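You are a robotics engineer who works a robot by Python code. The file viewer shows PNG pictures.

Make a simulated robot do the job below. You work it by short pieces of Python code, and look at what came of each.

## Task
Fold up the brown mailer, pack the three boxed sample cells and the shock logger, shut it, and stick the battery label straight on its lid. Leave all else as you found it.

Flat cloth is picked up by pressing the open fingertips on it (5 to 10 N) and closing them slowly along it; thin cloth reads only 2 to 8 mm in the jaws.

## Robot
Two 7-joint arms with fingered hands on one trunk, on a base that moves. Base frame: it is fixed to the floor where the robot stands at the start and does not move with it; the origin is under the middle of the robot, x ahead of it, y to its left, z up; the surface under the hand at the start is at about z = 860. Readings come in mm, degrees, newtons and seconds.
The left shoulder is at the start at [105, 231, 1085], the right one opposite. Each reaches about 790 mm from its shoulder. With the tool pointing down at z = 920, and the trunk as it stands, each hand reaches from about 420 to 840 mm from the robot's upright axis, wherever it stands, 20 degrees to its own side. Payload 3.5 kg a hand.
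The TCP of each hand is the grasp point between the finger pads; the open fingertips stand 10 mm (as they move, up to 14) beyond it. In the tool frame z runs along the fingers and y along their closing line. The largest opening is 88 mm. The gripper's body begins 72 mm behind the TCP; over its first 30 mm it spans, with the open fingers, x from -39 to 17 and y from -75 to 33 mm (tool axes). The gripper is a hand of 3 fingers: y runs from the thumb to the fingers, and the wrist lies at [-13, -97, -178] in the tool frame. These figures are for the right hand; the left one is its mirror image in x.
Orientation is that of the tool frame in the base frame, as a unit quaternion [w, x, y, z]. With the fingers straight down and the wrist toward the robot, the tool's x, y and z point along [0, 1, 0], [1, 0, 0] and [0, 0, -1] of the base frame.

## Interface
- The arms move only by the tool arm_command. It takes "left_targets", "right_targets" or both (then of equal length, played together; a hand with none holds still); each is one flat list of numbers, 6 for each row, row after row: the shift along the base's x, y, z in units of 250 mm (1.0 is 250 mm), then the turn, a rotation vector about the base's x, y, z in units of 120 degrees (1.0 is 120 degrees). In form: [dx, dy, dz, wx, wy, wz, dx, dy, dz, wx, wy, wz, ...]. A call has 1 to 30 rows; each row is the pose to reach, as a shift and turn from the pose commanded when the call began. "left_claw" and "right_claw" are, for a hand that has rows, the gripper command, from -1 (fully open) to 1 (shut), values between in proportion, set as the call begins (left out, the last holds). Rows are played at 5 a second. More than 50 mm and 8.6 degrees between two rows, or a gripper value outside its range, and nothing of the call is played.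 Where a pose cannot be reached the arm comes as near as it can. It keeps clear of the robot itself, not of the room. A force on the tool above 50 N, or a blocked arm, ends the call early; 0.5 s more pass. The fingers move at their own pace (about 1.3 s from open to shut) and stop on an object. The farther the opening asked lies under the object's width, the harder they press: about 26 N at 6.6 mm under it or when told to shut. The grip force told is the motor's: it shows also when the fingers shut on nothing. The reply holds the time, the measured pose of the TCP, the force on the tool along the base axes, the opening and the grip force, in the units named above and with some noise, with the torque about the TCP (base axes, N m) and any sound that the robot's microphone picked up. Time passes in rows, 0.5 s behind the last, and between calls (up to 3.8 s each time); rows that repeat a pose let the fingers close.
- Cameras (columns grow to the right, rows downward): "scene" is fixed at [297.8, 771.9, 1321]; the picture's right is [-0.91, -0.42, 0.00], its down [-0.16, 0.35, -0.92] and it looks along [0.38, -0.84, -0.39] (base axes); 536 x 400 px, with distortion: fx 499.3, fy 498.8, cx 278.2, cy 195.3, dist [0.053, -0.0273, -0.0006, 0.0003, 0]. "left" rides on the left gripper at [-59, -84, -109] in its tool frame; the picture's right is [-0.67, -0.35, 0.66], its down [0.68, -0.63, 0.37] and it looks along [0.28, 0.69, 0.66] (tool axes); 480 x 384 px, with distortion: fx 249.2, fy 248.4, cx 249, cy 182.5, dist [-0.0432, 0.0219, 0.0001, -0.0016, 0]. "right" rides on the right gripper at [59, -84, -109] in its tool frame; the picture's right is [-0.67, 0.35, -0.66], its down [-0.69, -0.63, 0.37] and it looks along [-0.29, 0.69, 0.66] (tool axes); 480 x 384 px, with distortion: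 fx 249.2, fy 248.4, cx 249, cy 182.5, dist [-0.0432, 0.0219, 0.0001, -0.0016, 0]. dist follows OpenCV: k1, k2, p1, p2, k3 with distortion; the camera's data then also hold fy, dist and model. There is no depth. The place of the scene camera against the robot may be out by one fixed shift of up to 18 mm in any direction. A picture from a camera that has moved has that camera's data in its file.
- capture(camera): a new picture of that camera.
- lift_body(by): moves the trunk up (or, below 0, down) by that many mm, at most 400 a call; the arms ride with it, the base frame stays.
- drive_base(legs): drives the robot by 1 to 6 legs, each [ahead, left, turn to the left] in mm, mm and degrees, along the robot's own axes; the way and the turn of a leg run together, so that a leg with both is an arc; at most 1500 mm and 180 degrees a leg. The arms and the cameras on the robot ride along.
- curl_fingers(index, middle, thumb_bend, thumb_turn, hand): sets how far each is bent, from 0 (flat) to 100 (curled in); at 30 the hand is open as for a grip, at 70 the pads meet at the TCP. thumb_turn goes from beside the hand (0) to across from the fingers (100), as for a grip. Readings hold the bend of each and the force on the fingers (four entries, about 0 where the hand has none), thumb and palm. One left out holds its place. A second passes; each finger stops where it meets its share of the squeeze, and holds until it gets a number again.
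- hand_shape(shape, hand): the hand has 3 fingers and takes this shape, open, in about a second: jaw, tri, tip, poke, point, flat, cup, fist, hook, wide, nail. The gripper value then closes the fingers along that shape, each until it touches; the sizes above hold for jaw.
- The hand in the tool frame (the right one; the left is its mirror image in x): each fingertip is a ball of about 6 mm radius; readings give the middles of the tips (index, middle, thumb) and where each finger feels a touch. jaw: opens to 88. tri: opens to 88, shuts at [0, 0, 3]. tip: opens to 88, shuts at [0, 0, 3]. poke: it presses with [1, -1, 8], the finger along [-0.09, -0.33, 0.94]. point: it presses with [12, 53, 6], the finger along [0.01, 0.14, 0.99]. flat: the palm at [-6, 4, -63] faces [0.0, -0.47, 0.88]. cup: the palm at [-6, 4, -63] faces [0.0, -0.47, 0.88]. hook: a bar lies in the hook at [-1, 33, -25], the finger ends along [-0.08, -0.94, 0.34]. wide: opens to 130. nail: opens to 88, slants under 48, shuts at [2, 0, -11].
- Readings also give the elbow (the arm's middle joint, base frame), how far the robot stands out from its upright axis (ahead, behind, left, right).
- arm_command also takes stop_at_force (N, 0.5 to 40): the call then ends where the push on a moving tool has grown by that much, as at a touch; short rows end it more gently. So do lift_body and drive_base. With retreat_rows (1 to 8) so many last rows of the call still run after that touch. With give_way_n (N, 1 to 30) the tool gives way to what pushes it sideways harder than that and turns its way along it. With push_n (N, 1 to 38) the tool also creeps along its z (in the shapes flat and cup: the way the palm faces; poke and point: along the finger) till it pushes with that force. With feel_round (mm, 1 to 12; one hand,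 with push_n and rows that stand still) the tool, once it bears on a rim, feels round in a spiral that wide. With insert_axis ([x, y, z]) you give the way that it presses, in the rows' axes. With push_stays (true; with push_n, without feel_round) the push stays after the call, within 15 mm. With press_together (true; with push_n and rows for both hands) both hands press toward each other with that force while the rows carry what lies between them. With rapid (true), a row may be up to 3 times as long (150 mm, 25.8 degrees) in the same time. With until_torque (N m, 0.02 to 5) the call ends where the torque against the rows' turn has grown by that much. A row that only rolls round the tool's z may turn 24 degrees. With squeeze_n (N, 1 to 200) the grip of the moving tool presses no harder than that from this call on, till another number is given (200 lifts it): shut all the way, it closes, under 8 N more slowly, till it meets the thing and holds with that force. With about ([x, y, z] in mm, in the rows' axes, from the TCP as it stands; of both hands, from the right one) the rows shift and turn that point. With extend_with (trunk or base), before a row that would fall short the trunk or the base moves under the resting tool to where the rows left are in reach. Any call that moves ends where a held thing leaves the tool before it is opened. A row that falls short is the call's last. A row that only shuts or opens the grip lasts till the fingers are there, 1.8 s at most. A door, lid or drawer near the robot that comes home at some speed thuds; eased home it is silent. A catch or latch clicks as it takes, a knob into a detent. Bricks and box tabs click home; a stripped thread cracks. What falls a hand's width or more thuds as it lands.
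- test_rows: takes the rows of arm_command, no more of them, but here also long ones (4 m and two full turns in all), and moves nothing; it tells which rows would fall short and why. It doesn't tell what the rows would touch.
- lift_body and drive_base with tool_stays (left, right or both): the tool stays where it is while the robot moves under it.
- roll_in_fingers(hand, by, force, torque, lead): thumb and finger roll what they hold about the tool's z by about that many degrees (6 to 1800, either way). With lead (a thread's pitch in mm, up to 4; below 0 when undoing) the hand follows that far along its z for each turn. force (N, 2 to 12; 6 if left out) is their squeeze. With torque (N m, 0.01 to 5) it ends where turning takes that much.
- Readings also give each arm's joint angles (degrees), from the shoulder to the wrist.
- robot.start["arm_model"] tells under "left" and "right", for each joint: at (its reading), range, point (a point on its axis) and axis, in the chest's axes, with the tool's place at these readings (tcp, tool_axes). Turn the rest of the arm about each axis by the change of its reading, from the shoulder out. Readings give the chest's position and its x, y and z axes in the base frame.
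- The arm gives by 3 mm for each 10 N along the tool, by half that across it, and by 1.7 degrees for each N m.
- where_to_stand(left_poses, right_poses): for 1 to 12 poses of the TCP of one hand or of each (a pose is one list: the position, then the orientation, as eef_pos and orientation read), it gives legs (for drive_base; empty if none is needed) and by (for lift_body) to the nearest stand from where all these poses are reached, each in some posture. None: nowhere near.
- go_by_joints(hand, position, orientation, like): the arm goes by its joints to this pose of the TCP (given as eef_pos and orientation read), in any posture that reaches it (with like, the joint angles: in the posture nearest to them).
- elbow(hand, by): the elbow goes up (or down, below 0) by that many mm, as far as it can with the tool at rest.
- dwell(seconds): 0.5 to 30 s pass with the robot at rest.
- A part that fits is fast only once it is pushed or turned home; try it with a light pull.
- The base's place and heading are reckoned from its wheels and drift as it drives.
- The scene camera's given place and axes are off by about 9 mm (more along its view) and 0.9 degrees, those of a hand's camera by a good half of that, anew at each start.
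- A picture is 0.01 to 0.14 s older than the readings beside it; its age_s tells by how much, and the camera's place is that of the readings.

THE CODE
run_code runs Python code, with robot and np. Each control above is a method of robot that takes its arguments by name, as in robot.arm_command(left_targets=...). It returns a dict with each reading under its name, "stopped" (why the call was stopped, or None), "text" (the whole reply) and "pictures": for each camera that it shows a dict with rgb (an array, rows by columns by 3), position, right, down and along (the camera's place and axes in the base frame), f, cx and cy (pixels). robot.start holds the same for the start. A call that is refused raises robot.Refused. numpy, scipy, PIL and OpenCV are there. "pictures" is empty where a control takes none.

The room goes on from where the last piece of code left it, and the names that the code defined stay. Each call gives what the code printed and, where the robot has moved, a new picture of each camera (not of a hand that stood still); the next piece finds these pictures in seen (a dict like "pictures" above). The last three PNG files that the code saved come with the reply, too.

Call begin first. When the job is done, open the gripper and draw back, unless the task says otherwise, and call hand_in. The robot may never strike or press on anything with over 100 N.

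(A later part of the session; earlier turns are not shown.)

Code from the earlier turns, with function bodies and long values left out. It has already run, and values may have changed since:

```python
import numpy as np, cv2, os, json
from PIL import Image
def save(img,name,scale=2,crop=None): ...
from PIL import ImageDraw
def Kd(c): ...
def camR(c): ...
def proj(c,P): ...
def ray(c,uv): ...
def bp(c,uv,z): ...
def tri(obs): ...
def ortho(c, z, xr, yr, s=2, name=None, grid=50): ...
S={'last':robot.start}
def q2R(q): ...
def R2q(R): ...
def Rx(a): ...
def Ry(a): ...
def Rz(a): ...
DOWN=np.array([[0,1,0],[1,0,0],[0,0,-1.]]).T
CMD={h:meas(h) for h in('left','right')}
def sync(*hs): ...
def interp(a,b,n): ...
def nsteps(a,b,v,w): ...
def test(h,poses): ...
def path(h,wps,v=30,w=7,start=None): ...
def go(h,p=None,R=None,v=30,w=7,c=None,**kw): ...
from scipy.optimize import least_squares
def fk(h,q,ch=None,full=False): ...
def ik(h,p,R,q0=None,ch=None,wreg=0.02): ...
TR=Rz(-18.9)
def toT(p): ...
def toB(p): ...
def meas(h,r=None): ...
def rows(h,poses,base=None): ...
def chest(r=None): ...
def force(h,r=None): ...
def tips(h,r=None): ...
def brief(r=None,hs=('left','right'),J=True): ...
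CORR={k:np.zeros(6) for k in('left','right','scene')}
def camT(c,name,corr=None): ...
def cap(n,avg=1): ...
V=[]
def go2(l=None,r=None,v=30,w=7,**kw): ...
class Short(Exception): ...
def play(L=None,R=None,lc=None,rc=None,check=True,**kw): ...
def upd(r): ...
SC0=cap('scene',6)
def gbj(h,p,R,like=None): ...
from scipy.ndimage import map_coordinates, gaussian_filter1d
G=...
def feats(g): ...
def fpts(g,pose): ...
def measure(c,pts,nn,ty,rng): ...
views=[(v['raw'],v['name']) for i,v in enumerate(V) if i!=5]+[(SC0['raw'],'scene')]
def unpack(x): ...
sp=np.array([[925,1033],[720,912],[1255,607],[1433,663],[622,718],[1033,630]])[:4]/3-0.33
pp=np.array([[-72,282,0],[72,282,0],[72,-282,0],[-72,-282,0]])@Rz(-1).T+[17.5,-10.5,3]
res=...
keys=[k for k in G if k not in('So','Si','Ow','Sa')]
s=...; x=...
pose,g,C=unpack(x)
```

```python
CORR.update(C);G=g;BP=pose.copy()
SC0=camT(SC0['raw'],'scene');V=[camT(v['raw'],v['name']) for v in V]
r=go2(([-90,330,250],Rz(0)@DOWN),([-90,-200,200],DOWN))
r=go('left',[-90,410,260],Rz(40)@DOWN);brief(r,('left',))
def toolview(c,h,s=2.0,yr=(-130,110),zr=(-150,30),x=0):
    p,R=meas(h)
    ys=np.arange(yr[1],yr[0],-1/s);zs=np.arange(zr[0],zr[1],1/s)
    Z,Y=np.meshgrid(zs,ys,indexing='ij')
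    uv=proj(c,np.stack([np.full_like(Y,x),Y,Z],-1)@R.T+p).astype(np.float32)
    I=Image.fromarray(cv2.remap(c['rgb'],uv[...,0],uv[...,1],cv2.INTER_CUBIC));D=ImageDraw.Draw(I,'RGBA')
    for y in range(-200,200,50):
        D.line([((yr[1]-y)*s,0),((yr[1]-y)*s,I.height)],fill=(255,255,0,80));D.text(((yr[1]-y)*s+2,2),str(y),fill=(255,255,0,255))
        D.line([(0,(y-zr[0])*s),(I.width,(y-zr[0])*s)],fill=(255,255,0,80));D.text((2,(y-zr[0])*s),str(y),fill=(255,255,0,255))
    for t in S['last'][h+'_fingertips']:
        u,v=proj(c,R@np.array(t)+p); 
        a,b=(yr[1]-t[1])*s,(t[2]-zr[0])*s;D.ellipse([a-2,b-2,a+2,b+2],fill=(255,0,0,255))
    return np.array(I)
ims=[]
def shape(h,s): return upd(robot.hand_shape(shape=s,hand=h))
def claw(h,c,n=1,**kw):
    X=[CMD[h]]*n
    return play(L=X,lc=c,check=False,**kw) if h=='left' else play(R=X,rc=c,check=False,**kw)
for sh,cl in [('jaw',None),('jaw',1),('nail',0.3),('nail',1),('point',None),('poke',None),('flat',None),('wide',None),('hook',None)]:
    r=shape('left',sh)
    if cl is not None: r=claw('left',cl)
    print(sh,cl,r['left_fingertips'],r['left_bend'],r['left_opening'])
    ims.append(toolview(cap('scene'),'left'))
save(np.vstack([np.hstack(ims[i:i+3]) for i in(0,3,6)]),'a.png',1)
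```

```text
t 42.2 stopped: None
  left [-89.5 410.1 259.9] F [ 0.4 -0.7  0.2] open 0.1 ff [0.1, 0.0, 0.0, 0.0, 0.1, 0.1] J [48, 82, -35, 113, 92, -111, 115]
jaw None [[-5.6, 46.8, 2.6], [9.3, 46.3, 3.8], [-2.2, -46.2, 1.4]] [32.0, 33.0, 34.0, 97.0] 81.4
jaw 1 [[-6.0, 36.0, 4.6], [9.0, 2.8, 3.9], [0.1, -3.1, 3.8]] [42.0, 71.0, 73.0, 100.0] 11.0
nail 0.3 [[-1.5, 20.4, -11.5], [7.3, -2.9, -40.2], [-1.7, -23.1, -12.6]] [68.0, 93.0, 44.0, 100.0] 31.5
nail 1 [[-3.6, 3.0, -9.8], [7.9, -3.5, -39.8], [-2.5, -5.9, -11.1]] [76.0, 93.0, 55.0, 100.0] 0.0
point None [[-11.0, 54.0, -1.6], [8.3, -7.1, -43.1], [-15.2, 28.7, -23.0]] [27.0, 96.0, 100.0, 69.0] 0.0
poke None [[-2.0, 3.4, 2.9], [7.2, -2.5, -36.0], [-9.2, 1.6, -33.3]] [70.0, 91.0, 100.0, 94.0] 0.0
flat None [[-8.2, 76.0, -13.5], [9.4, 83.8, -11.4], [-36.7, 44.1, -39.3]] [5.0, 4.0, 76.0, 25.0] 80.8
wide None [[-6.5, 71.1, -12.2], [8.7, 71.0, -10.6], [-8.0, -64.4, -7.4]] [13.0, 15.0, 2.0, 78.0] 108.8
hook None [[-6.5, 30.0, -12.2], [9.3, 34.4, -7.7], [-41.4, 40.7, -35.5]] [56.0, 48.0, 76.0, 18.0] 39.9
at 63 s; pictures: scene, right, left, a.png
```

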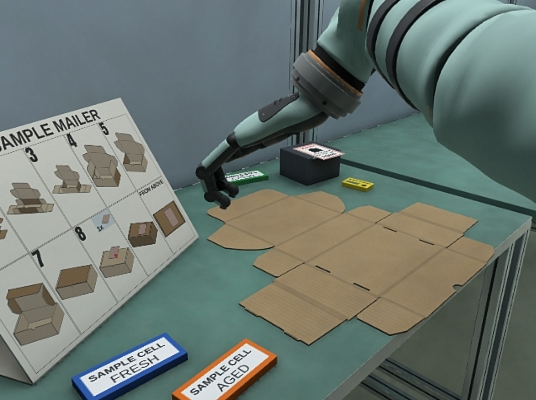

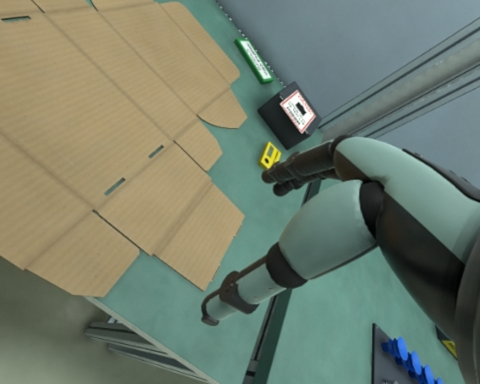

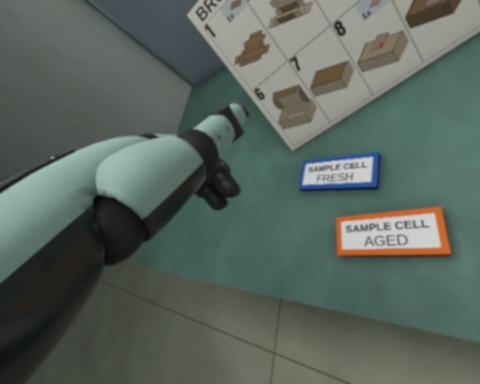

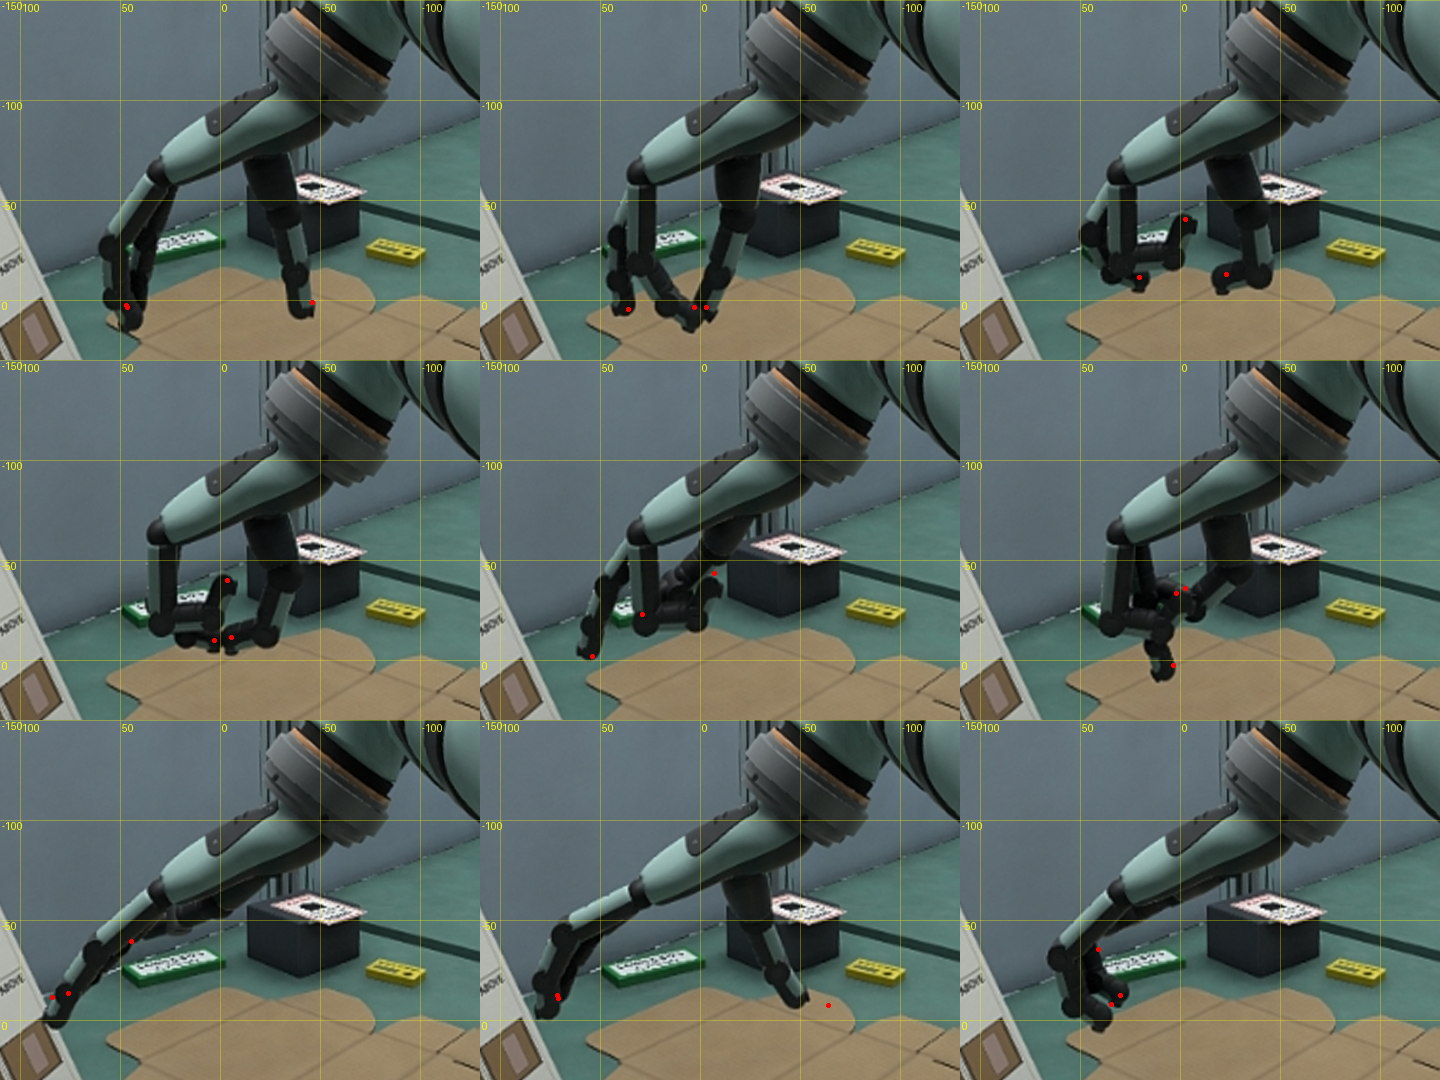

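```python
def dwell(s=0.5): return upd(robot.dwell(seconds=s))
def shape(h,s,wait=1.0):
    upd(robot.hand_shape(shape=s,hand=h)); return dwell(wait)
def curl(h,wait=0.5,**k):
    r=upd(robot.curl_fingers(hand=h,**k))
    return dwell(wait) if wait else r
ims=[]
def rec(n):
    r=S['last'];print(n,r['left_fingertips'],r['left_bend'],r['left_opening']);ims.append(toolview(cap('scene'),'left'))
shape('left','flat');rec('flat')
curl('left',index=0,middle=100,thumb_bend=100,thumb_turn=70,wait=1.5);rec('probe')
curl('left',index=15,middle=15,thumb_bend=0,thumb_turn=0,wait=1.5);rec('15')
shape('left','jaw',1.5);rec('jaw')
claw('left',1,10);rec('jaw shut')
shape('left','nail',1.5);claw('left',0.2,8);rec('nail')
save(np.vstack([np.hstack(ims[i:i+3]) for i in(0,3)]),'a.png',1)
```

```text
flat [[-9.4, 81.4, -21.6], [9.3, 89.2, -16.3], [-33.6, 46.8, -38.6]] [0.0, 0.0, 32.0, 0.0] 80.8
probe [[-9.4, 81.4, -21.6], [7.2, -17.3, -30.5], [-19.2, 30.1, -29.4]] [0.0, 89.0, 100.0, 81.0] 37.3
15 [[-8.0, 66.4, -7.0], [9.0, 70.6, -1.3], [-89.2, -38.8, -74.0]] [14.0, 15.0, 0.0, 7.0] 135.1
jaw [[-5.3, 50.3, 1.8], [8.4, 49.5, 3.7], [-0.6, -49.9, 0.6]] [30.0, 30.0, 35.0, 97.0] 80.7
jaw shut [[-5.8, -2.0, 2.5], [9.2, 0.2, 2.1], [2.2, 1.1, 0.1]] [72.0, 72.0, 75.0, 100.0] 0.0
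nail [[-0.8, 24.3, -10.9], [8.8, -2.6, -39.4], [-1.4, -24.6, -10.0]] [62.0, 93.0, 42.0, 100.0] 35.4
at 84 s; pictures: scene, left, a.png
```

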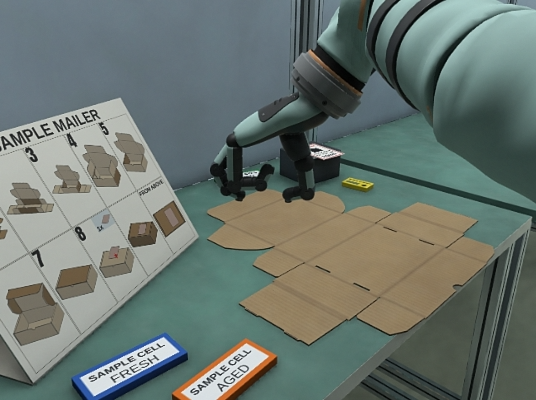

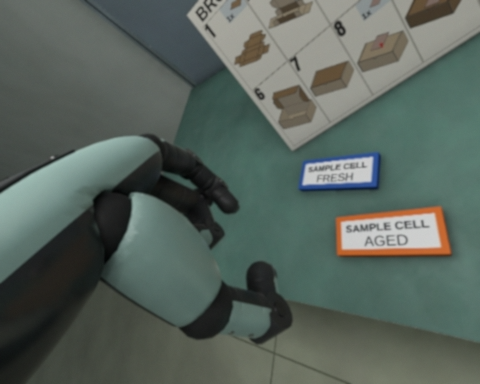

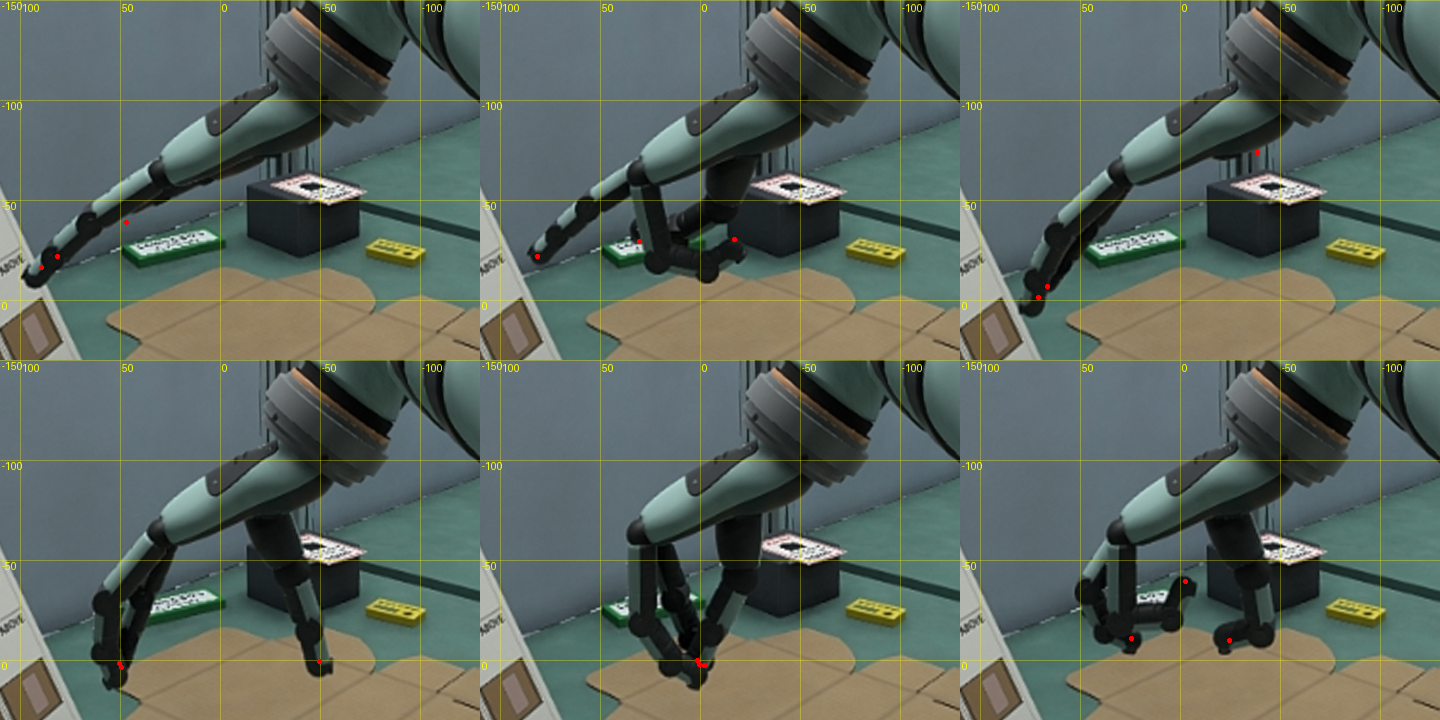

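```python
def ori(yaw=0,pitch=0,roll=0): return Rz(yaw)@Ry(pitch)@Rx(roll)@DOWN
ortho(V[7],-1,(-190,-100),(-300,100),3,'a.png',grid=10)
shape('left','flat')
r=go('left',[-150,230,200],ori(0,-15))
r=go('right',[45,-20,60],ori(70,0));brief(r)
r=go('right',[45,-20,22],v=15)
r=go('right',[45,-20,0],v=2,stop_at_force=2);brief(r,('right',));print(tips('right'))
```

```text
t 91.7 stopped: None
  left [-150.2  230.5  201.5] F [ 0.1 -0.1  0. ] open 80.4 ff [0.0, 0.1, 0.0, 0.1, 0.0, 0.1] J [36, 70, -39, 142, 57, -98, 104]
  right [ 44.5 -20.8  58.5] F [-0.1  0.3  0.1] open 87.5 ff [0.1, 0.0, 0.0, 0.0, 0.0, 0.0] J [69, 10, -38, 27, 98, -70, -39]
right hand would fall short: row 2, 3 (row 2: the arm is stretched; short by 6.0 mm and 0.0 degrees; the last pose is in reach with the trunk moved by -100.0 mm; with extend_with the robot looks for a place from which the rows are in reach)
right fingertips at the last pose, as now bent (base frame): [[508.0, -39.0, 879.0], [519.0, -47.0, 878.0], [449.0, -119.0, 881.0]]
Traceback (most recent call last):
  File "code20", line 7, in <module>
    r=go('right',[45,-20,22],v=15)
  File "code4", line 35, in go
    return play(L=X,lc=c,**kw) if h=='left' else play(R=X,rc=c,**kw)
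                                                 ~~~~^^^^^^^^^^^^^^^
  File "code11", line 14, in play
    print(t);raise Short('test')
             ^^^^^^^^^^^^^^^^^^^
Short: test
at 92 s; pictures: scene, right, left, a.png
```

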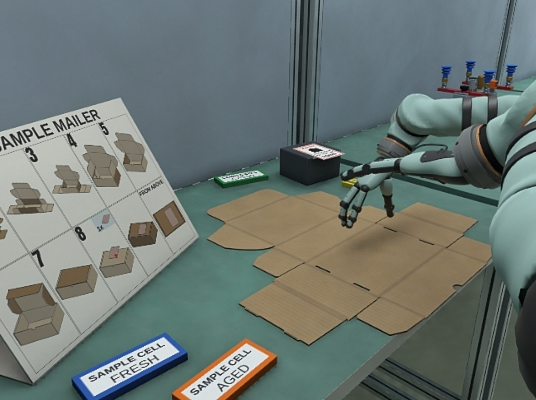

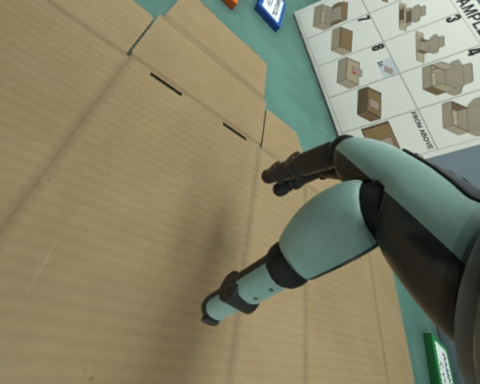

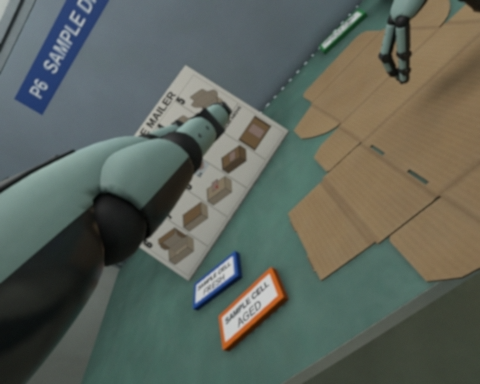

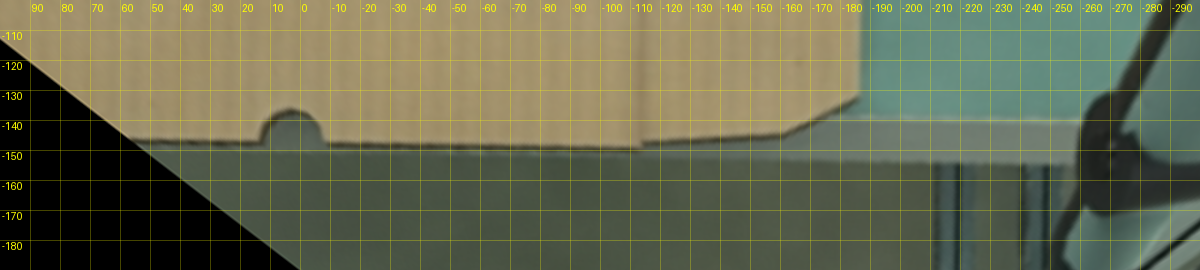

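```python
r=go2(([-80,260,200],ori(-20,-5)),([30,-20,110],ori(70,0)))
r=upd(robot.lift_body(by=-100,tool_stays='both'));sync();brief(r);print(chest()[0])
r=upd(robot.drive_base(legs=[[40,0,0]],tool_stays='both'));sync();brief(r);print(chest()[0],r['robot x, y, heading'])
r=go('right',[45,-20,22],ori(70,0),v=20)
r=go('right',[45,-20,0],v=2,stop_at_force=2);brief(r,('right',));print(tips('right'))
```

```text
t 95.7 stopped: None
  left [-81.4 260.4 202.4] F [0. 0. 0.] open 80.4 ff [0.0, 0.0, 0.0, 0.1, 0.0, 0.0] J [58, 85, -32, 124, 98, -78, 59]
  right [ 29.3 -22.5 110.4] F [-0.8  0.5 -0.4] open 87.5 ff [0.0, 0.0, 0.1, 0.0, 0.0, 0.0] J [74, 29, -39, 70, 104, -89, 0]
[-553.80437988    8.78685523  293.3       ]
t 97.3 stopped: None
  left [-81.5 260.1 202.6] F [-0.6  0.2 -0.8] open 80.4 ff [0.0, 0.0, 0.0, 0.0, 0.1, 0.0] J [53, 93, -29, 132, 98, -73, 62]
  right [ 28.6 -22.9 110.8] F [-0.3 -0.4  0.1] open 87.5 ff [0.0, 0.0, 0.0, 0.0, 0.1, 0.0] J [70, 33, -40, 83, 103, -89, 8]
[-515.68863917    7.67316325  292.3       ] [-50.8, 130.0, -19.3]
STOPPED stopped in row 6 (right hand): the force on the tool changed by as much as was asked; the commanded pose now lies on the row's line, as far along as the tool got
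t 100.5 stopped: stopped in row 6 (right hand): the force on the tool changed by as much as was asked; the commanded pose now lies on the row's line, as far along as the tool got
  right [ 46.  -21.6  13. ] F [-0.3  0.1  0. ] open 87.5 ff [0.0, 0.0, 0.1, 0.0, 0.1, 0.1] J [63, 27, -41, 73, 94, -80, -6]
  >> stopped in row 6 (right hand): the force on the tool changed by as much as was asked; the commanded pose now lies on the row's line, as far along as the tool got
[[ 58.22951157  26.72955821  10.57945371]
 [ 71.41824196  21.74220809   9.56272873]
 [ 28.59462272 -67.82261789  13.02677015]]
at 101 s; pictures: scene, right, left
```

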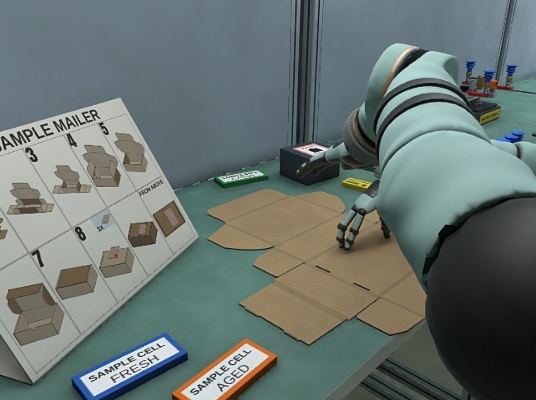

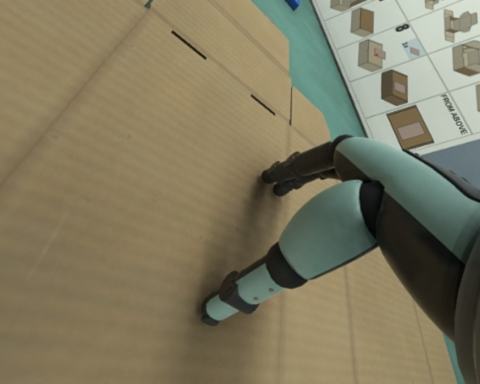

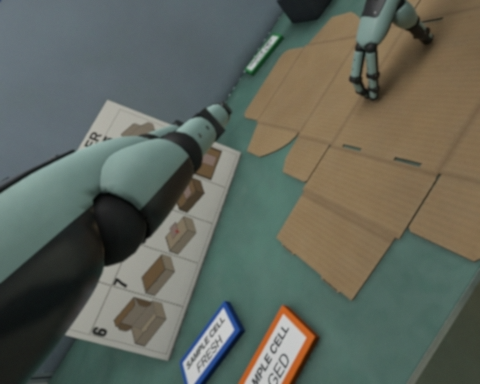

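```python
def mv(h,d,v=30,**kw): return go(h,CMD[h][0]+np.array(d,float),None,v=v,**kw)
def hold(h,n=3,**kw):
    X=[CMD[h]]*n
    return play(L=X,check=False,**kw) if h=='left' else play(R=X,check=False,**kw)
r=go('right',[45,-20,13],ori(70,1.5),v=5)
r=hold('right',6,push_n=7);brief(r,('right',));print(tips('right').round(1))
r=mv('right',[-12,0,0],v=2,push_n=7);brief(r,('right',));print(tips('right').round(1))
r=hold('right',4,push_n=9,push_stays=True);brief(r,('right',))
def fitflat(cams,pose,rng=(8,5,3)):
    pose=np.array(pose,float)
    for rg in rng:
        pts,nn,ty=fpts(G,pose);ob=[]
        for c in cams:
            m=measure(c,pts,nn,ty,rg);ob.append((np.array([a for a,b in m]),np.array([b for a,b in m])))
        def f(y):
            p,n,t=fpts(G,np.r_[y[0],y[1],pose[2],y[2]])
            return np.concatenate([((bp(c,uv,pose[2])-p[ii])*n[ii]).sum(1) for c,(ii,uv) in zip(cams,ob) if len(ii)])
        s=least_squares(f,pose[[0,1,3]],loss='soft_l1',f_scale=0.7);pose[[0,1,3]]=s.x
    return pose.round(2),len(s.fun),round(float(np.median(abs(s.fun))),2)
cl,cr,cs=cap('left',2),cap('right',2),cap('scene',2)
for c in(cl,cr,cs):print(fitflat([c],BP+[-12,0,0,0]))
```

```text
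t 102.3 stopped: None
  right [ 47.  -19.3  13.7] F [-0.2 -1.   8.3] open 87.6 ff [0.0, 7.2, 0.1, 0.0, 0.0, 0.1] J [64, 27, -42, 73, 94, -80, -5]
[[ 59.2  29.   11. ]
 [ 72.4  24.   10. ]
 [ 29.6 -65.6  14. ]]
t 104.0 stopped: None
  right [ 32.6 -18.9  12.6] F [2.4 1.  5.5] open 87.9 ff [0.0, 6.3, 0.0, 0.0, 0.0, 0.0] J [62, 28, -42, 77, 93, -80, -3]
[[ 44.9  29.4   9.9]
 [ 58.7  26.    9.6]
 [ 15.1 -65.1  12.9]]
t 105.1 stopped: None
  right [ 34.6 -17.7  14.3] F [1.4 1.  9.7] open 87.9 ff [0.0, 9.1, 0.1, 0.0, 0.0, 0.0] J [62, 28, -42, 77, 93, -80, -3]
(array([ 8.82, -1.21,  1.86, -0.94]), 70, 0.47)
(array([ 8.43, -2.3 ,  1.86, -0.59]), 24, 0.23)
(array([ 8.1 , -1.17,  1.86, -0.84]), 70, 0.27)
at 105 s; pictures: scene, right
```

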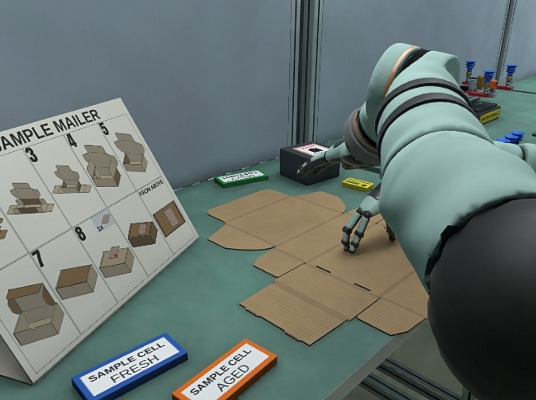

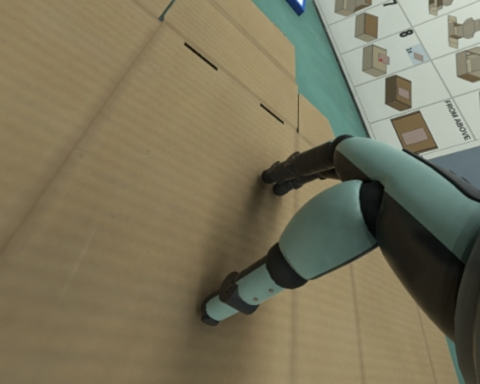

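```python
BP=np.array([8.6,-1.3,2.5,-0.85])
def tipT(h,i=1): return np.array(S['last'][h+'_fingertips'][i],float)
def tp(tip,R,t): return np.array(tip,float)-R@t,R
tl=tipT('left');print(tl)
for yaw,pit in[(0,-15),(-30,-15),(-45,-10),(-30,-5),(-50,-20)]:
    for tgt in([-147,50,-14],[-40,50,50]):
        p,R=tp(tgt,ori(yaw,pit),tl)
        for q0 in([0,40,-10,120,60,-60,60],):
            q,e=ik('left',p,R,q0);print(yaw,pit,tgt,np.round(q),round(e,1),np.round(fk('left',q,full=True)[2][3]))
```

```text
[  8.7  88.4 -15.6]
0 -15 [-147, 50, -14] [ -5.   8. -56. 131. -16. -98.  75.] 0.0 [-529.  268.   -9.]
0 -15 [-40, 50, 50] [  15.    1.  -41.  127.    6. -111.   71.] 0.0 [-415.  230.   -8.]
-30 -15 [-147, 50, -14] [ -4.  29. -42. 140.  15. -74.  44.] 0.0 [-511.  378.   16.]
-30 -15 [-40, 50, 50] [ 21.  29. -33. 133.  40. -89.  52.] 0.0 [-376.  375.   30.]
-45 -10 [-147, 50, -14] [  6.  40. -37. 140.  41. -74.  35.] 0.0 [-453.  431.   46.]
-45 -10 [-40, 50, 50] [ 28.  41. -30. 129.  63. -82.  38.] 0.0 [-340.  422.   76.]
-30 -5 [-147, 50, -14] [  5.  27. -41. 143.  32. -99.  54.] 0.0 [-465.  366.    9.]
-30 -5 [-40, 50, 50] [  31.   31.  -34.  132.   58. -107.   64.] 0.0 [-325.  374.   53.]
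-50 -20 [-147, 50, -14] [  2.  45. -36. 134.  38. -47.  19.] 0.0 [-472.  452.   62.]
-50 -20 [-40, 50, 50] [ 22.  43. -29. 125.  60. -59.  19.] 0.0 [-372.  435.   71.]
at 105 s; pictures: none, as the robot has not moved
```

```python
RL=ori(-40,-8)
r=go('left',*tp([-130,110,130],RL,tl));brief(r,('left',));print(toT(r['left_elbow']))
def elbow(h,by):
    r=upd(robot.elbow(hand=h,by=by));print('elbow',h,toT(r[h+'_elbow']).round(),np.round(r[h+'_joint angles']));return r
elbow('left',-130)
r=go('left',*tp([-175,60,60],RL,tl));r=go('left',*tp([-170,55,-14],RL,tl),v=15);brief(r);print(toT(r['left_elbow']),tips('left').round(1))
```

```text
left hand would fall short: row 4, 5, 6, 7 (row 4: joint 4 at its end (1 is at the shoulder); short by 18.0 mm and 2.0 degrees; the last pose is in reach with the trunk moved by 50.0 mm; with extend_with the robot looks for a place from which the rows are in reach)
left fingertips at the last pose, as now bent (base frame): [[338.0, 98.0, 993.0], [358.0, 100.0, 990.0], [299.0, 115.0, 1007.0]]
Traceback (most recent call last):
  File "code24", line 3, in <module>
    r=go('left',*tp([-130,110,130],RL,tl));brief(r,('left',));print(toT(r['left_elbow']))
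  File "code4", line 35, in go
    return play(L=X,lc=c,**kw) if h=='left' else play(R=X,rc=c,**kw)
           ~~~~^^^^^^^^^^^^^^^
  File "code11", line 14, in play
    print(t);raise Short('test')
             ^^^^^^^^^^^^^^^^^^^
Short: test
at 105 s; pictures: scene
```

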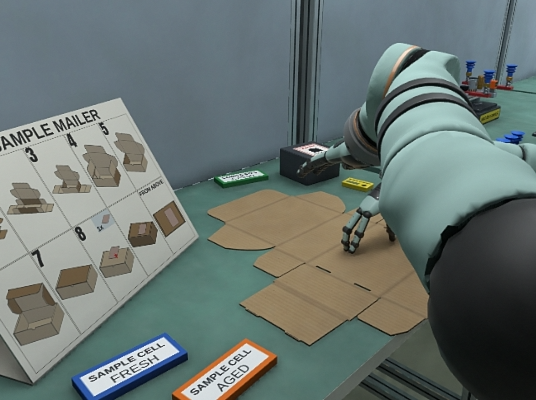

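```python
def elbow(h,by):
    r=upd(robot.elbow(hand=h,by=by));print('elbow',h,toT(r[h+'_elbow']).round(),np.round(r[h+'_joint angles']));return r
RL=ori(-48,-12)
r=go('left',*tp([-70,140,70],RL,tl));brief(r,('left',));print(toT(r['left_elbow']))
elbow('left',-130)
r=go('left',*tp([-165,70,30],RL,tl));r=go('left',*tp([-165,60,-14],RL,tl),v=15);brief(r);print(toT(r['left_elbow']),tips('left').round(1))
```

```text
t 107.0 stopped: None
  left [-132.7  193.6   33.7] F [-0.7  0.3 -0.2] open 80.4 ff [0.1, 0.1, 0.0, 0.0, 0.1, 0.1] J [27, 78, -36, 135, 67, -43, 30]
[-382.08787103  530.96169241  222.5       ]
elbow left [-421.  472.   88.] [ 11.  49.  -9. 134.  80. -76.  18.]
left hand would fall short: row 4, 5 (row 4: joint 4 at its end (1 is at the shoulder); short by 16.0 mm and 0.0 degrees; the last pose is in reach with the trunk moved by 50.0 mm; with extend_with the robot looks for a place from which the rows are in reach)
left fingertips at the last pose, as now bent (base frame): [[291.0, 74.0, 893.0], [312.0, 73.0, 890.0], [255.0, 98.0, 904.0]]
Traceback (most recent call last):
  File "code25", line 7, in <module>
    r=go('left',*tp([-165,70,30],RL,tl));r=go('left',*tp([-165,60,-14],RL,tl),v=15);brief(r);print(toT(r['left_elbow']),tips('left').round(1))
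  File "code4", line 35, in go
    return play(L=X,lc=c,**kw) if h=='left' else play(R=X,rc=c,**kw)
           ~~~~^^^^^^^^^^^^^^^
  File "code11", line 14, in play
    print(t);raise Short('test')
             ^^^^^^^^^^^^^^^^^^^
Short: test
at 108 s; pictures: scene, left
```

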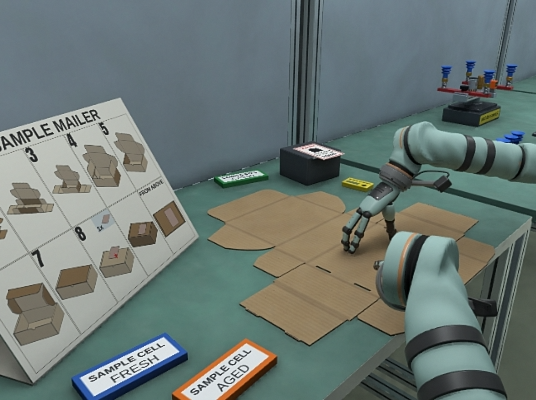

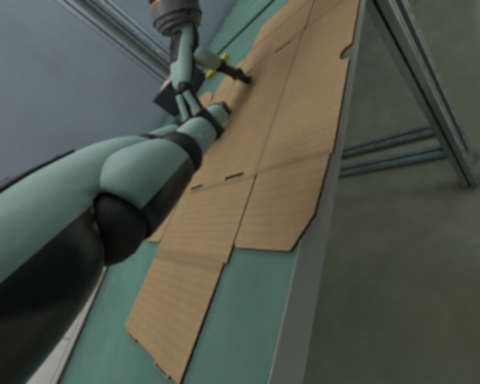

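```python
def spheres(h):
    s=1 if h=='right' else -1
    return [(np.array([s*59,-84,-109.]),20),(np.array([s*35,-78,-120.]),16),(np.array([-s*13,-50,-115.]),40),(np.array([-s*13,-75,-148.]),45),(np.array([-s*13,-97,-178.]),55),
            (np.array([-s*3,-20,-88.]),22),(np.array([-s*2,10,-74.]),18),(np.array([s*8,32,-63.]),9),(np.array([-s*10,34,-63.]),9)]
def clear(h,p,R):
    o=[]
    for c,rad in spheres(h):
        q=p+R@c;o.append(round(float(np.hypot(max(0,-137-q[0]),max(q[2],0))-rad)))
    return o
for RL in(ori(-48,-22),ori(-55,-22),ori(-60,-20)):
    X=path('left',[tp([-160,45,30],RL,tl),tp([-160,40,-14],RL,tl),tp([-147,40,-14],RL,tl)])
    print(test('left',X)['text'].split('\n')[0],clear('left',*X[-1]))
```

```text
every row is in reach [171, 157, 80, 104, 121, 78, 61, 61, 46]
every row is in reach [157, 142, 65, 86, 100, 67, 53, 55, 40]
every row is in reach [146, 130, 54, 74, 88, 58, 46, 51, 35]
at 108 s; pictures: scene
```

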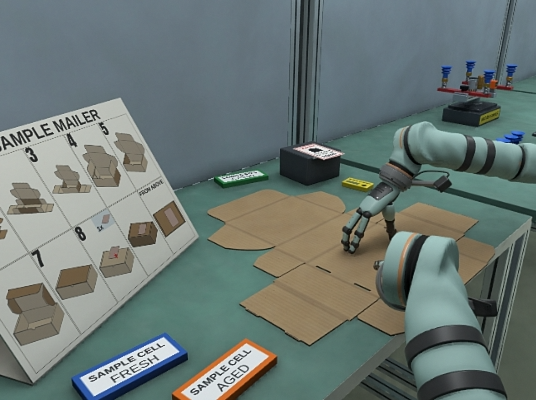

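```python
RL=ori(-48,-22)
r=play(L=path('left',[tp([-162,45,30],RL,tl)]))
r=play(L=path('left',[tp([-162,40,-15],RL,tl)],v=15))
r=go('left',*tp([-147,40,-15],RL,tl),v=4,stop_at_force=4);brief(r);print(tips('left').round(1))
def arcF(th,rr,v,off=7.5):
    t=np.radians(th);uh=BP[0]-G['D']
    return np.array([uh-rr*np.cos(t)-off*np.sin(t),v,1.5+rr*np.sin(t)-off*np.cos(t)])
W=[tp([-147,40,-4],RL,tl),tp([-147,40,8],RL,tl)]+[tp(arcF(a,rr,40),RL,tl) for a,rr in[(18,74),(25,70),(35,65),(50,62)]]
r=play(L=path('left',W,v=5),stop_at_force=8);r=dwell(0.5);brief(r);print(tips('left').round(1),r['left_mean force'],r['right_mean force'])
```

```text
t 112.1 stopped: None
  left [-204.7   90.7  -62.8] F [-0.1  0.7 -0.1] open 80.4 ff [0.0, 0.0, 0.0, 0.1, 0.1, 0.0] J [-8, 28, -27, 133, 44, -55, 1]
  right [ 33.4 -18.3  12.6] F [3.2 2.1 9.8] open 87.9 ff [0.0, 9.4, 0.0, 0.1, 0.0, 0.1] J [62, 28, -42, 77, 93, -79, -3]
[[-166.3   34.2  -13.4]
 [-146.9   39.8  -15.9]
 [-209.4   45.2   -8.7]]
t 116.7 stopped: None
  left [-171.6   91.2   -4.4] F [-3.5  1.6 -2.5] open 80.4 ff [0.1, 4.0, 0.0, 0.0, 0.0, 0.0] J [2, 28, -23, 138, 52, -70, 13]
  right [ 34.1 -19.   17.6] F [ 2.7 -0.1 10.5] open 86.8 ff [0.2, 4.2, 0.0, 0.0, 5.5, 0.0] J [63, 28, -42, 77, 93, -81, -1]
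[[-133.5   34.7   45.3]
 [-114.1   40.4   42.9]
 [-176.7   45.8   49.8]] [-2.87, 1.98, -3.08] [3.62, -0.65, 9.39]
at 117 s; pictures: scene, right, left
```

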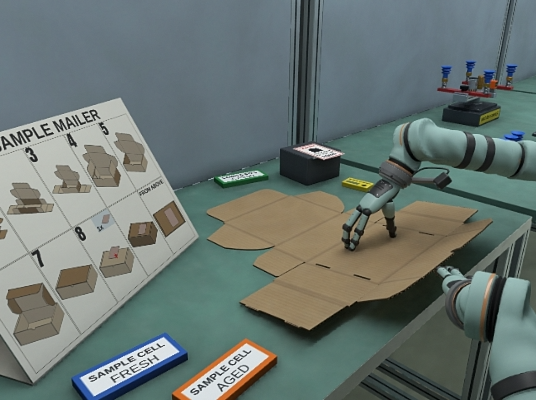

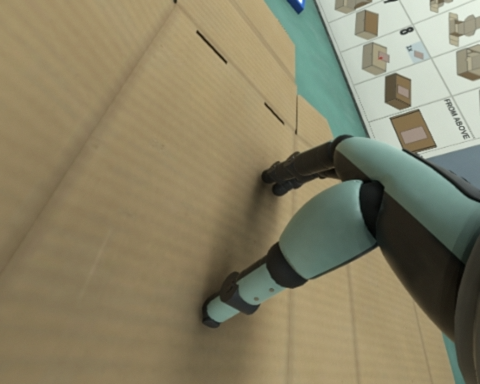

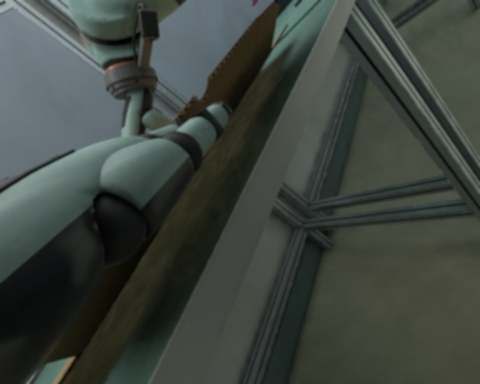

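```python
W=[tp(arcF(a,rr,40),RL,tl) for a,rr in[(35,65),(25,70),(18,74)]]+[tp([-147,40,8],RL,tl),tp([-148,40,-12],RL,tl)]
r=play(L=path('left',W,v=8));brief(r,J=False)
sync('right');r=mv('right',[0,0,15],v=8)
r=go('right',[-2,-10,25],ori(80,3),v=15)
r=go('right',[-2,-10,5],v=3,stop_at_force=2)
r=hold('right',8,push_n=16,push_stays=True);brief(r);print(tips('right').round(1))
cs=cap('scene',2);print(fitflat([cs],BP))
```

```text
t 119.5 stopped: None
  left [-205.1   90.9  -60.6] F [-0.2  0.3 -0.4] open 80.4 ff [0.0, 0.0, 0.1, 0.1, 0.0, 0.0] 
  right [ 31.3 -19.3  12.5] F [-0.9 -1.1  8.9] open 85.4 ff [0.0, 9.1, 0.1, 0.0, 0.0, 0.0] 
!! right off by [ 1.5 -0.2 -5.3] 1.1
!! right off by [ 1.2  0.7 -4.9] 1.0
STOPPED stopped in row 4 (right hand): the force on the tool changed by as much as was asked; the commanded pose now lies on the row's line, as far along as the tool got
t 125.1 stopped: None
  left [-205.4   89.5  -60.1] F [ 0.3 -0.4 -0.3] open 80.4 ff [0.1, 0.0, 0.0, 0.1, 0.0, 0.0] J [-8, 28, -27, 134, 44, -56, 2]
  right [ -0.2 -10.2  14.3] F [ 0.4 -2.  16.1] open 83.2 ff [0.0, 16.6, 0.0, 0.0, 0.1, 0.1] J [62, 28, -44, 81, 98, -84, -6]
[[  3.7  39.4  10.2]
 [ 17.2  37.1   8.3]
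 [ -9.3 -59.4  14.5]]
(array([ 9.86, -1.64,  2.5 , -0.5 ]), 85, 0.38)
at 125 s; pictures: scene, right, left
```

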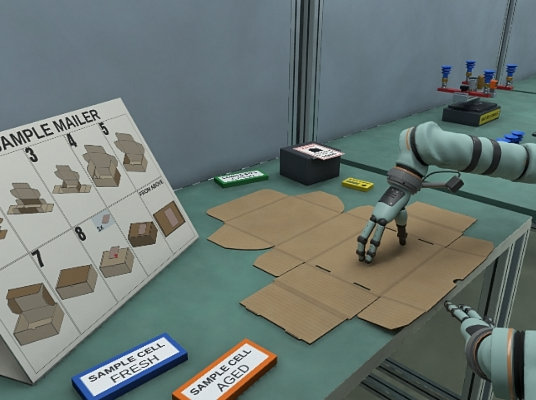

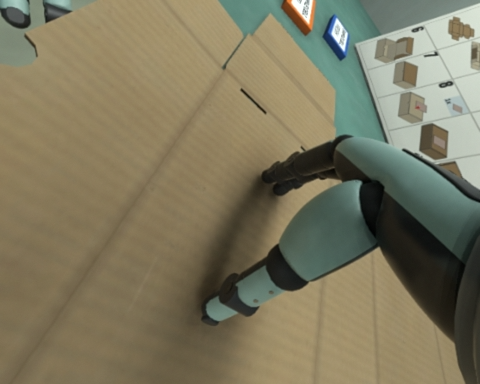

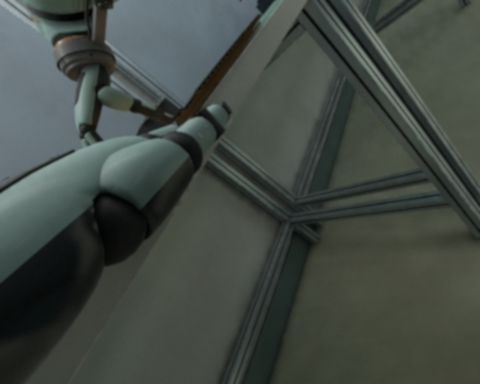

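```python
BP=np.array([9.5,-1.5,2.5,-0.6])
def rep(h):
    r=dwell(0.5);print(h,'tips',tips(h).round(1).tolist(),'F',(np.array(r[h+'_mean force'])@TR).round(1),'ff',r[h+'_finger forces']);return r
W=[tp([-146,40,-4],RL,tl),tp([-146,40,8],RL,tl)]+[tp(arcF(a,rr,40),RL,tl) for a,rr in[(18,74),(25,70),(35,66)]]
r=play(L=path('left',W,v=6),stop_at_force=10);rep('left')
for seq in([45,55],[65,75],[83,90]):
    r=play(L=path('left',[tp(arcF(a,65,40),RL,tl) for a in seq],v=6),stop_at_force=10);rep('left')
    if r['stopped']:break
rep('right');
```

```text
left tips [[-146.1, 34.3, 34.2], [-125.9, 41.0, 30.4], [-189.2, 45.6, 38.8]] F [-3.1 -1.3 -3. ] ff [0.1, 4.4, 0.1, 0.1, 0.0, 0.0]
left tips [[-129.6, 33.2, 51.9], [-111.1, 38.2, 49.6], [-172.7, 44.3, 56.7]] F [-2.9  1.  -2.8] ff [0.0, 3.1, 0.0, 0.0, 0.0, 0.0]
left tips [[-112.8, 34.5, 64.2], [-92.0, 41.1, 65.9], [-155.9, 45.8, 68.8]] F [-2.9  0.2 -2. ] ff [0.0, 3.4, 0.0, 0.1, 0.0, 0.1]
left tips [[-94.9, 32.7, 68.7], [-75.7, 39.0, 68.2], [-138.0, 44.0, 73.1]] F [-3.   0.6 -0.2] ff [0.0, 3.0, 0.0, 0.0, 0.0, 0.0]
right tips [[3.7, 40.6, 9.6], [18.0, 39.1, 8.7], [-9.8, -58.1, 14.1]] F [ 2.1 -1.  15.9] ff [0.1, 15.8, 0.0, 0.0, 0.0, 0.0]
at 135 s; pictures: scene, left
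```

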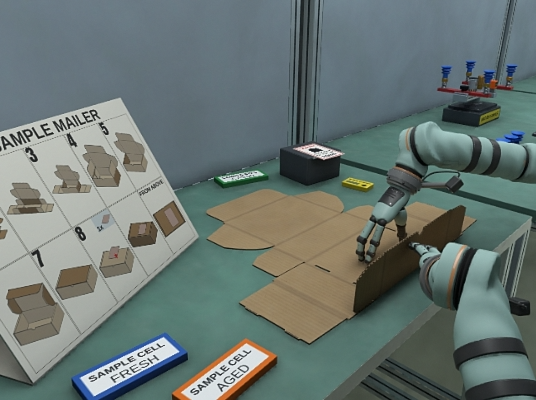

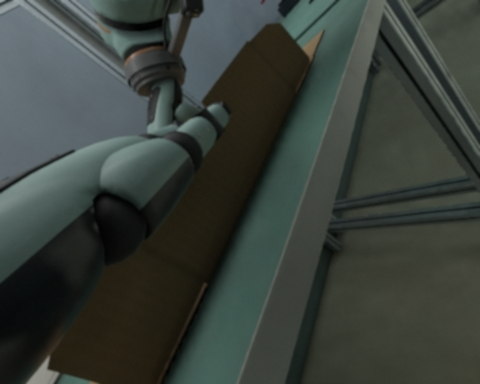

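```python
def panels():
    D,W,Ec=76.4,118.3,114.9;Pn={}
    # name:(parent, hinge point, hinge axis (positive = fold up), polygon)
    Pn['base']=(None,None,None,[(-D,-W),(-D,W),(D,W),(D,-W)])
    Pn['F']=('base',(-D,0),(0,1),[(-D,-Ec),(-D,Ec),(-157.4,Ec),(-157.4,10.5),(-150,7.5),(-147,0),(-150,-7.5),(-157.4,-10.5),(-157.4,-Ec)])
    Pn['B']=('base',(D,0),(0,-1),[(D,-Ec),(D,Ec),(157,Ec),(157,-Ec)])
    Pn['Lid']=('B',(157,0),(0,-1),[(157,-106.8),(157,106.8),(305.8,106.8),(305.8,-106.8)])
    Pn['T']=('Lid',(305.8,0),(0,-1),[(305.8,-102.4),(305.8,102.4),(364,102.4),(376,97),(381.7,84),(381.7,-84),(376,-97),(364,-102.4)])
    for s,n in((1,'l'),(-1,'r')):
        m=lambda L:[(a,s*b) for a,b in L]
        Pn['Fe'+n]=('F',(0,s*Ec),(s,0),m([(-79.8,Ec),(-79.8,187.3),(-141,187.3),(-153,162),(-155.5,Ec)]))
        Pn['Be'+n]=('B',(0,s*Ec),(s,0),m([(79.8,Ec),(79.8,187.3),(141,187.3),(153,162),(155.5,Ec)]))
        Pn['S'+n]=('base',(0,s*W),(s,0),m([(-78,W),(-78,199.5),(78,199.5),(78,W)]))
        Pn['P'+n]=('S'+n,(0,s*199.5),(s,0),m([(-74.5,199.5),(-74.5,206),(74.5,206),(74.5,199.5)]))
        Pn['I'+n]=('P'+n,(0,s*206),(s,0),m([(-74.5,206),(-71,285.3),(-54,285.3),(-53,288.5),(-27,288.5),(-26,285.3),(26,285.3),(27,288.5),(53,288.5),(54,285.3),(71,285.3),(74.5,206)]))
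        Pn['D'+n]=('Lid',(0,s*106.8),(s,0),m([(159,106.8),(162,122),(172,139),(195,161),(223,178.7),(272,178.7),(298,106.8)]))
    return Pn
PN=panels();A={k:0. for k in PN}
def frames(pose=None,A_=None):
    pose=BP if pose is None else pose;A_=A_ or A;Fr={}
    for k,(par,hp,ax,poly) in PN.items():
        if par is None: Fr[k]=(Rz(pose[3])@Ry(A_.get('pitch',0))@Rx(A_.get('roll',0)),np.array([pose[0],pose[1],pose[2]-1.5]));continue
        R,t=Fr[par];Ri=cv2.Rodrigues(np.r_[ax,0]*np.radians(float(A_[k])))[0];h=np.r_[hp,0.]
        Fr[k]=(R@Ri,R@(h-Ri@h)+t)
    return Fr
def onp(k,a,b,off=0,pose=None,**ang):
    R,t=frames(pose,{**A,**ang})[k];return R@np.array([a,b,off],float)+t
def overlay(c,pose=None,A_=None,scale=2,crop=None,only=None,pts=None,gain=1.0):
    Fr=frames(pose,A_);img=c['rgb']
    if gain!=1: img=(255*(img/255.)**(1/gain)).astype(np.uint8)
    x0,y0,x1,y1=crop or (0,0,img.shape[1],img.shape[0])
    I=Image.fromarray(np.ascontiguousarray(img[y0:y1,x0:x1])).resize((int((x1-x0)*scale),int((y1-y0)*scale)),Image.BICUBIC);D=ImageDraw.Draw(I,'RGBA')
    for k,(par,hp,ax,poly) in PN.items():
        if only is not None and k not in only: continue
        R,t=Fr[k];P_=np.c_[np.array(poly+poly[:1],float),np.zeros(len(poly)+1)]@R.T+t
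        Q=np.concatenate([np.linspace(P_[i],P_[i+1],8) for i in range(len(poly))])
        uv=(proj(c,Q)+0.5-[x0,y0])*scale
        for i in range(len(uv)-1):
            if uv[i:i+2].min()>-3000:D.line([tuple(uv[i]),tuple(uv[i+1])],fill=(255,0,255,150))
    for p in (pts if pts is not None else []):
        u,v=(proj(c,np.array(p,float))+0.5-[x0,y0])*scale;D.ellipse([u-2,v-2,u+2,v+2],fill=(255,255,0,255))
    return np.array(I)
def show(*ims,name='a.png'):
    H=max(i.shape[0] for i in ims);Image.fromarray(np.hstack([np.pad(i,((0,H-i.shape[0]),(0,0),(0,0))) for i in ims])).save(name)
r=play(L=path('left',[tp(arcF(a,65,40),RL,tl) for a in(100,110,120,125)],v=6),stop_at_force=10);rep('left')
c1=cap('scene')
r=play(L=path('left',[tp(arcF(a,65,40),RL,tl) for a in(110,100,90,80,70,60)],v=8));rep('left')
c2=cap('scene');cr=cap('right')
A['F']=125;i1=overlay(c1,scale=2.5,crop=(200,170,510,370))
A['F']=90;i2=overlay(c2,scale=2.5,crop=(200,170,510,370));show(i1,i2)
```

```text
left tips [[-56.4, 33.9, 63.0], [-37.3, 38.7, 62.7], [-99.6, 45.0, 67.4]] F [-3.8  0.1  0.3] ff [0.0, 3.3, 0.1, 0.0, 0.0, 0.0]
left tips [[-125.4, 34.1, 55.7], [-105.7, 40.6, 54.4], [-168.6, 45.1, 60.4]] F [-0.2 -0.1  0. ] ff [0.0, 0.1, 0.0, 0.0, 0.0, 0.0]
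at 141 s; pictures: scene, left, a.png
```

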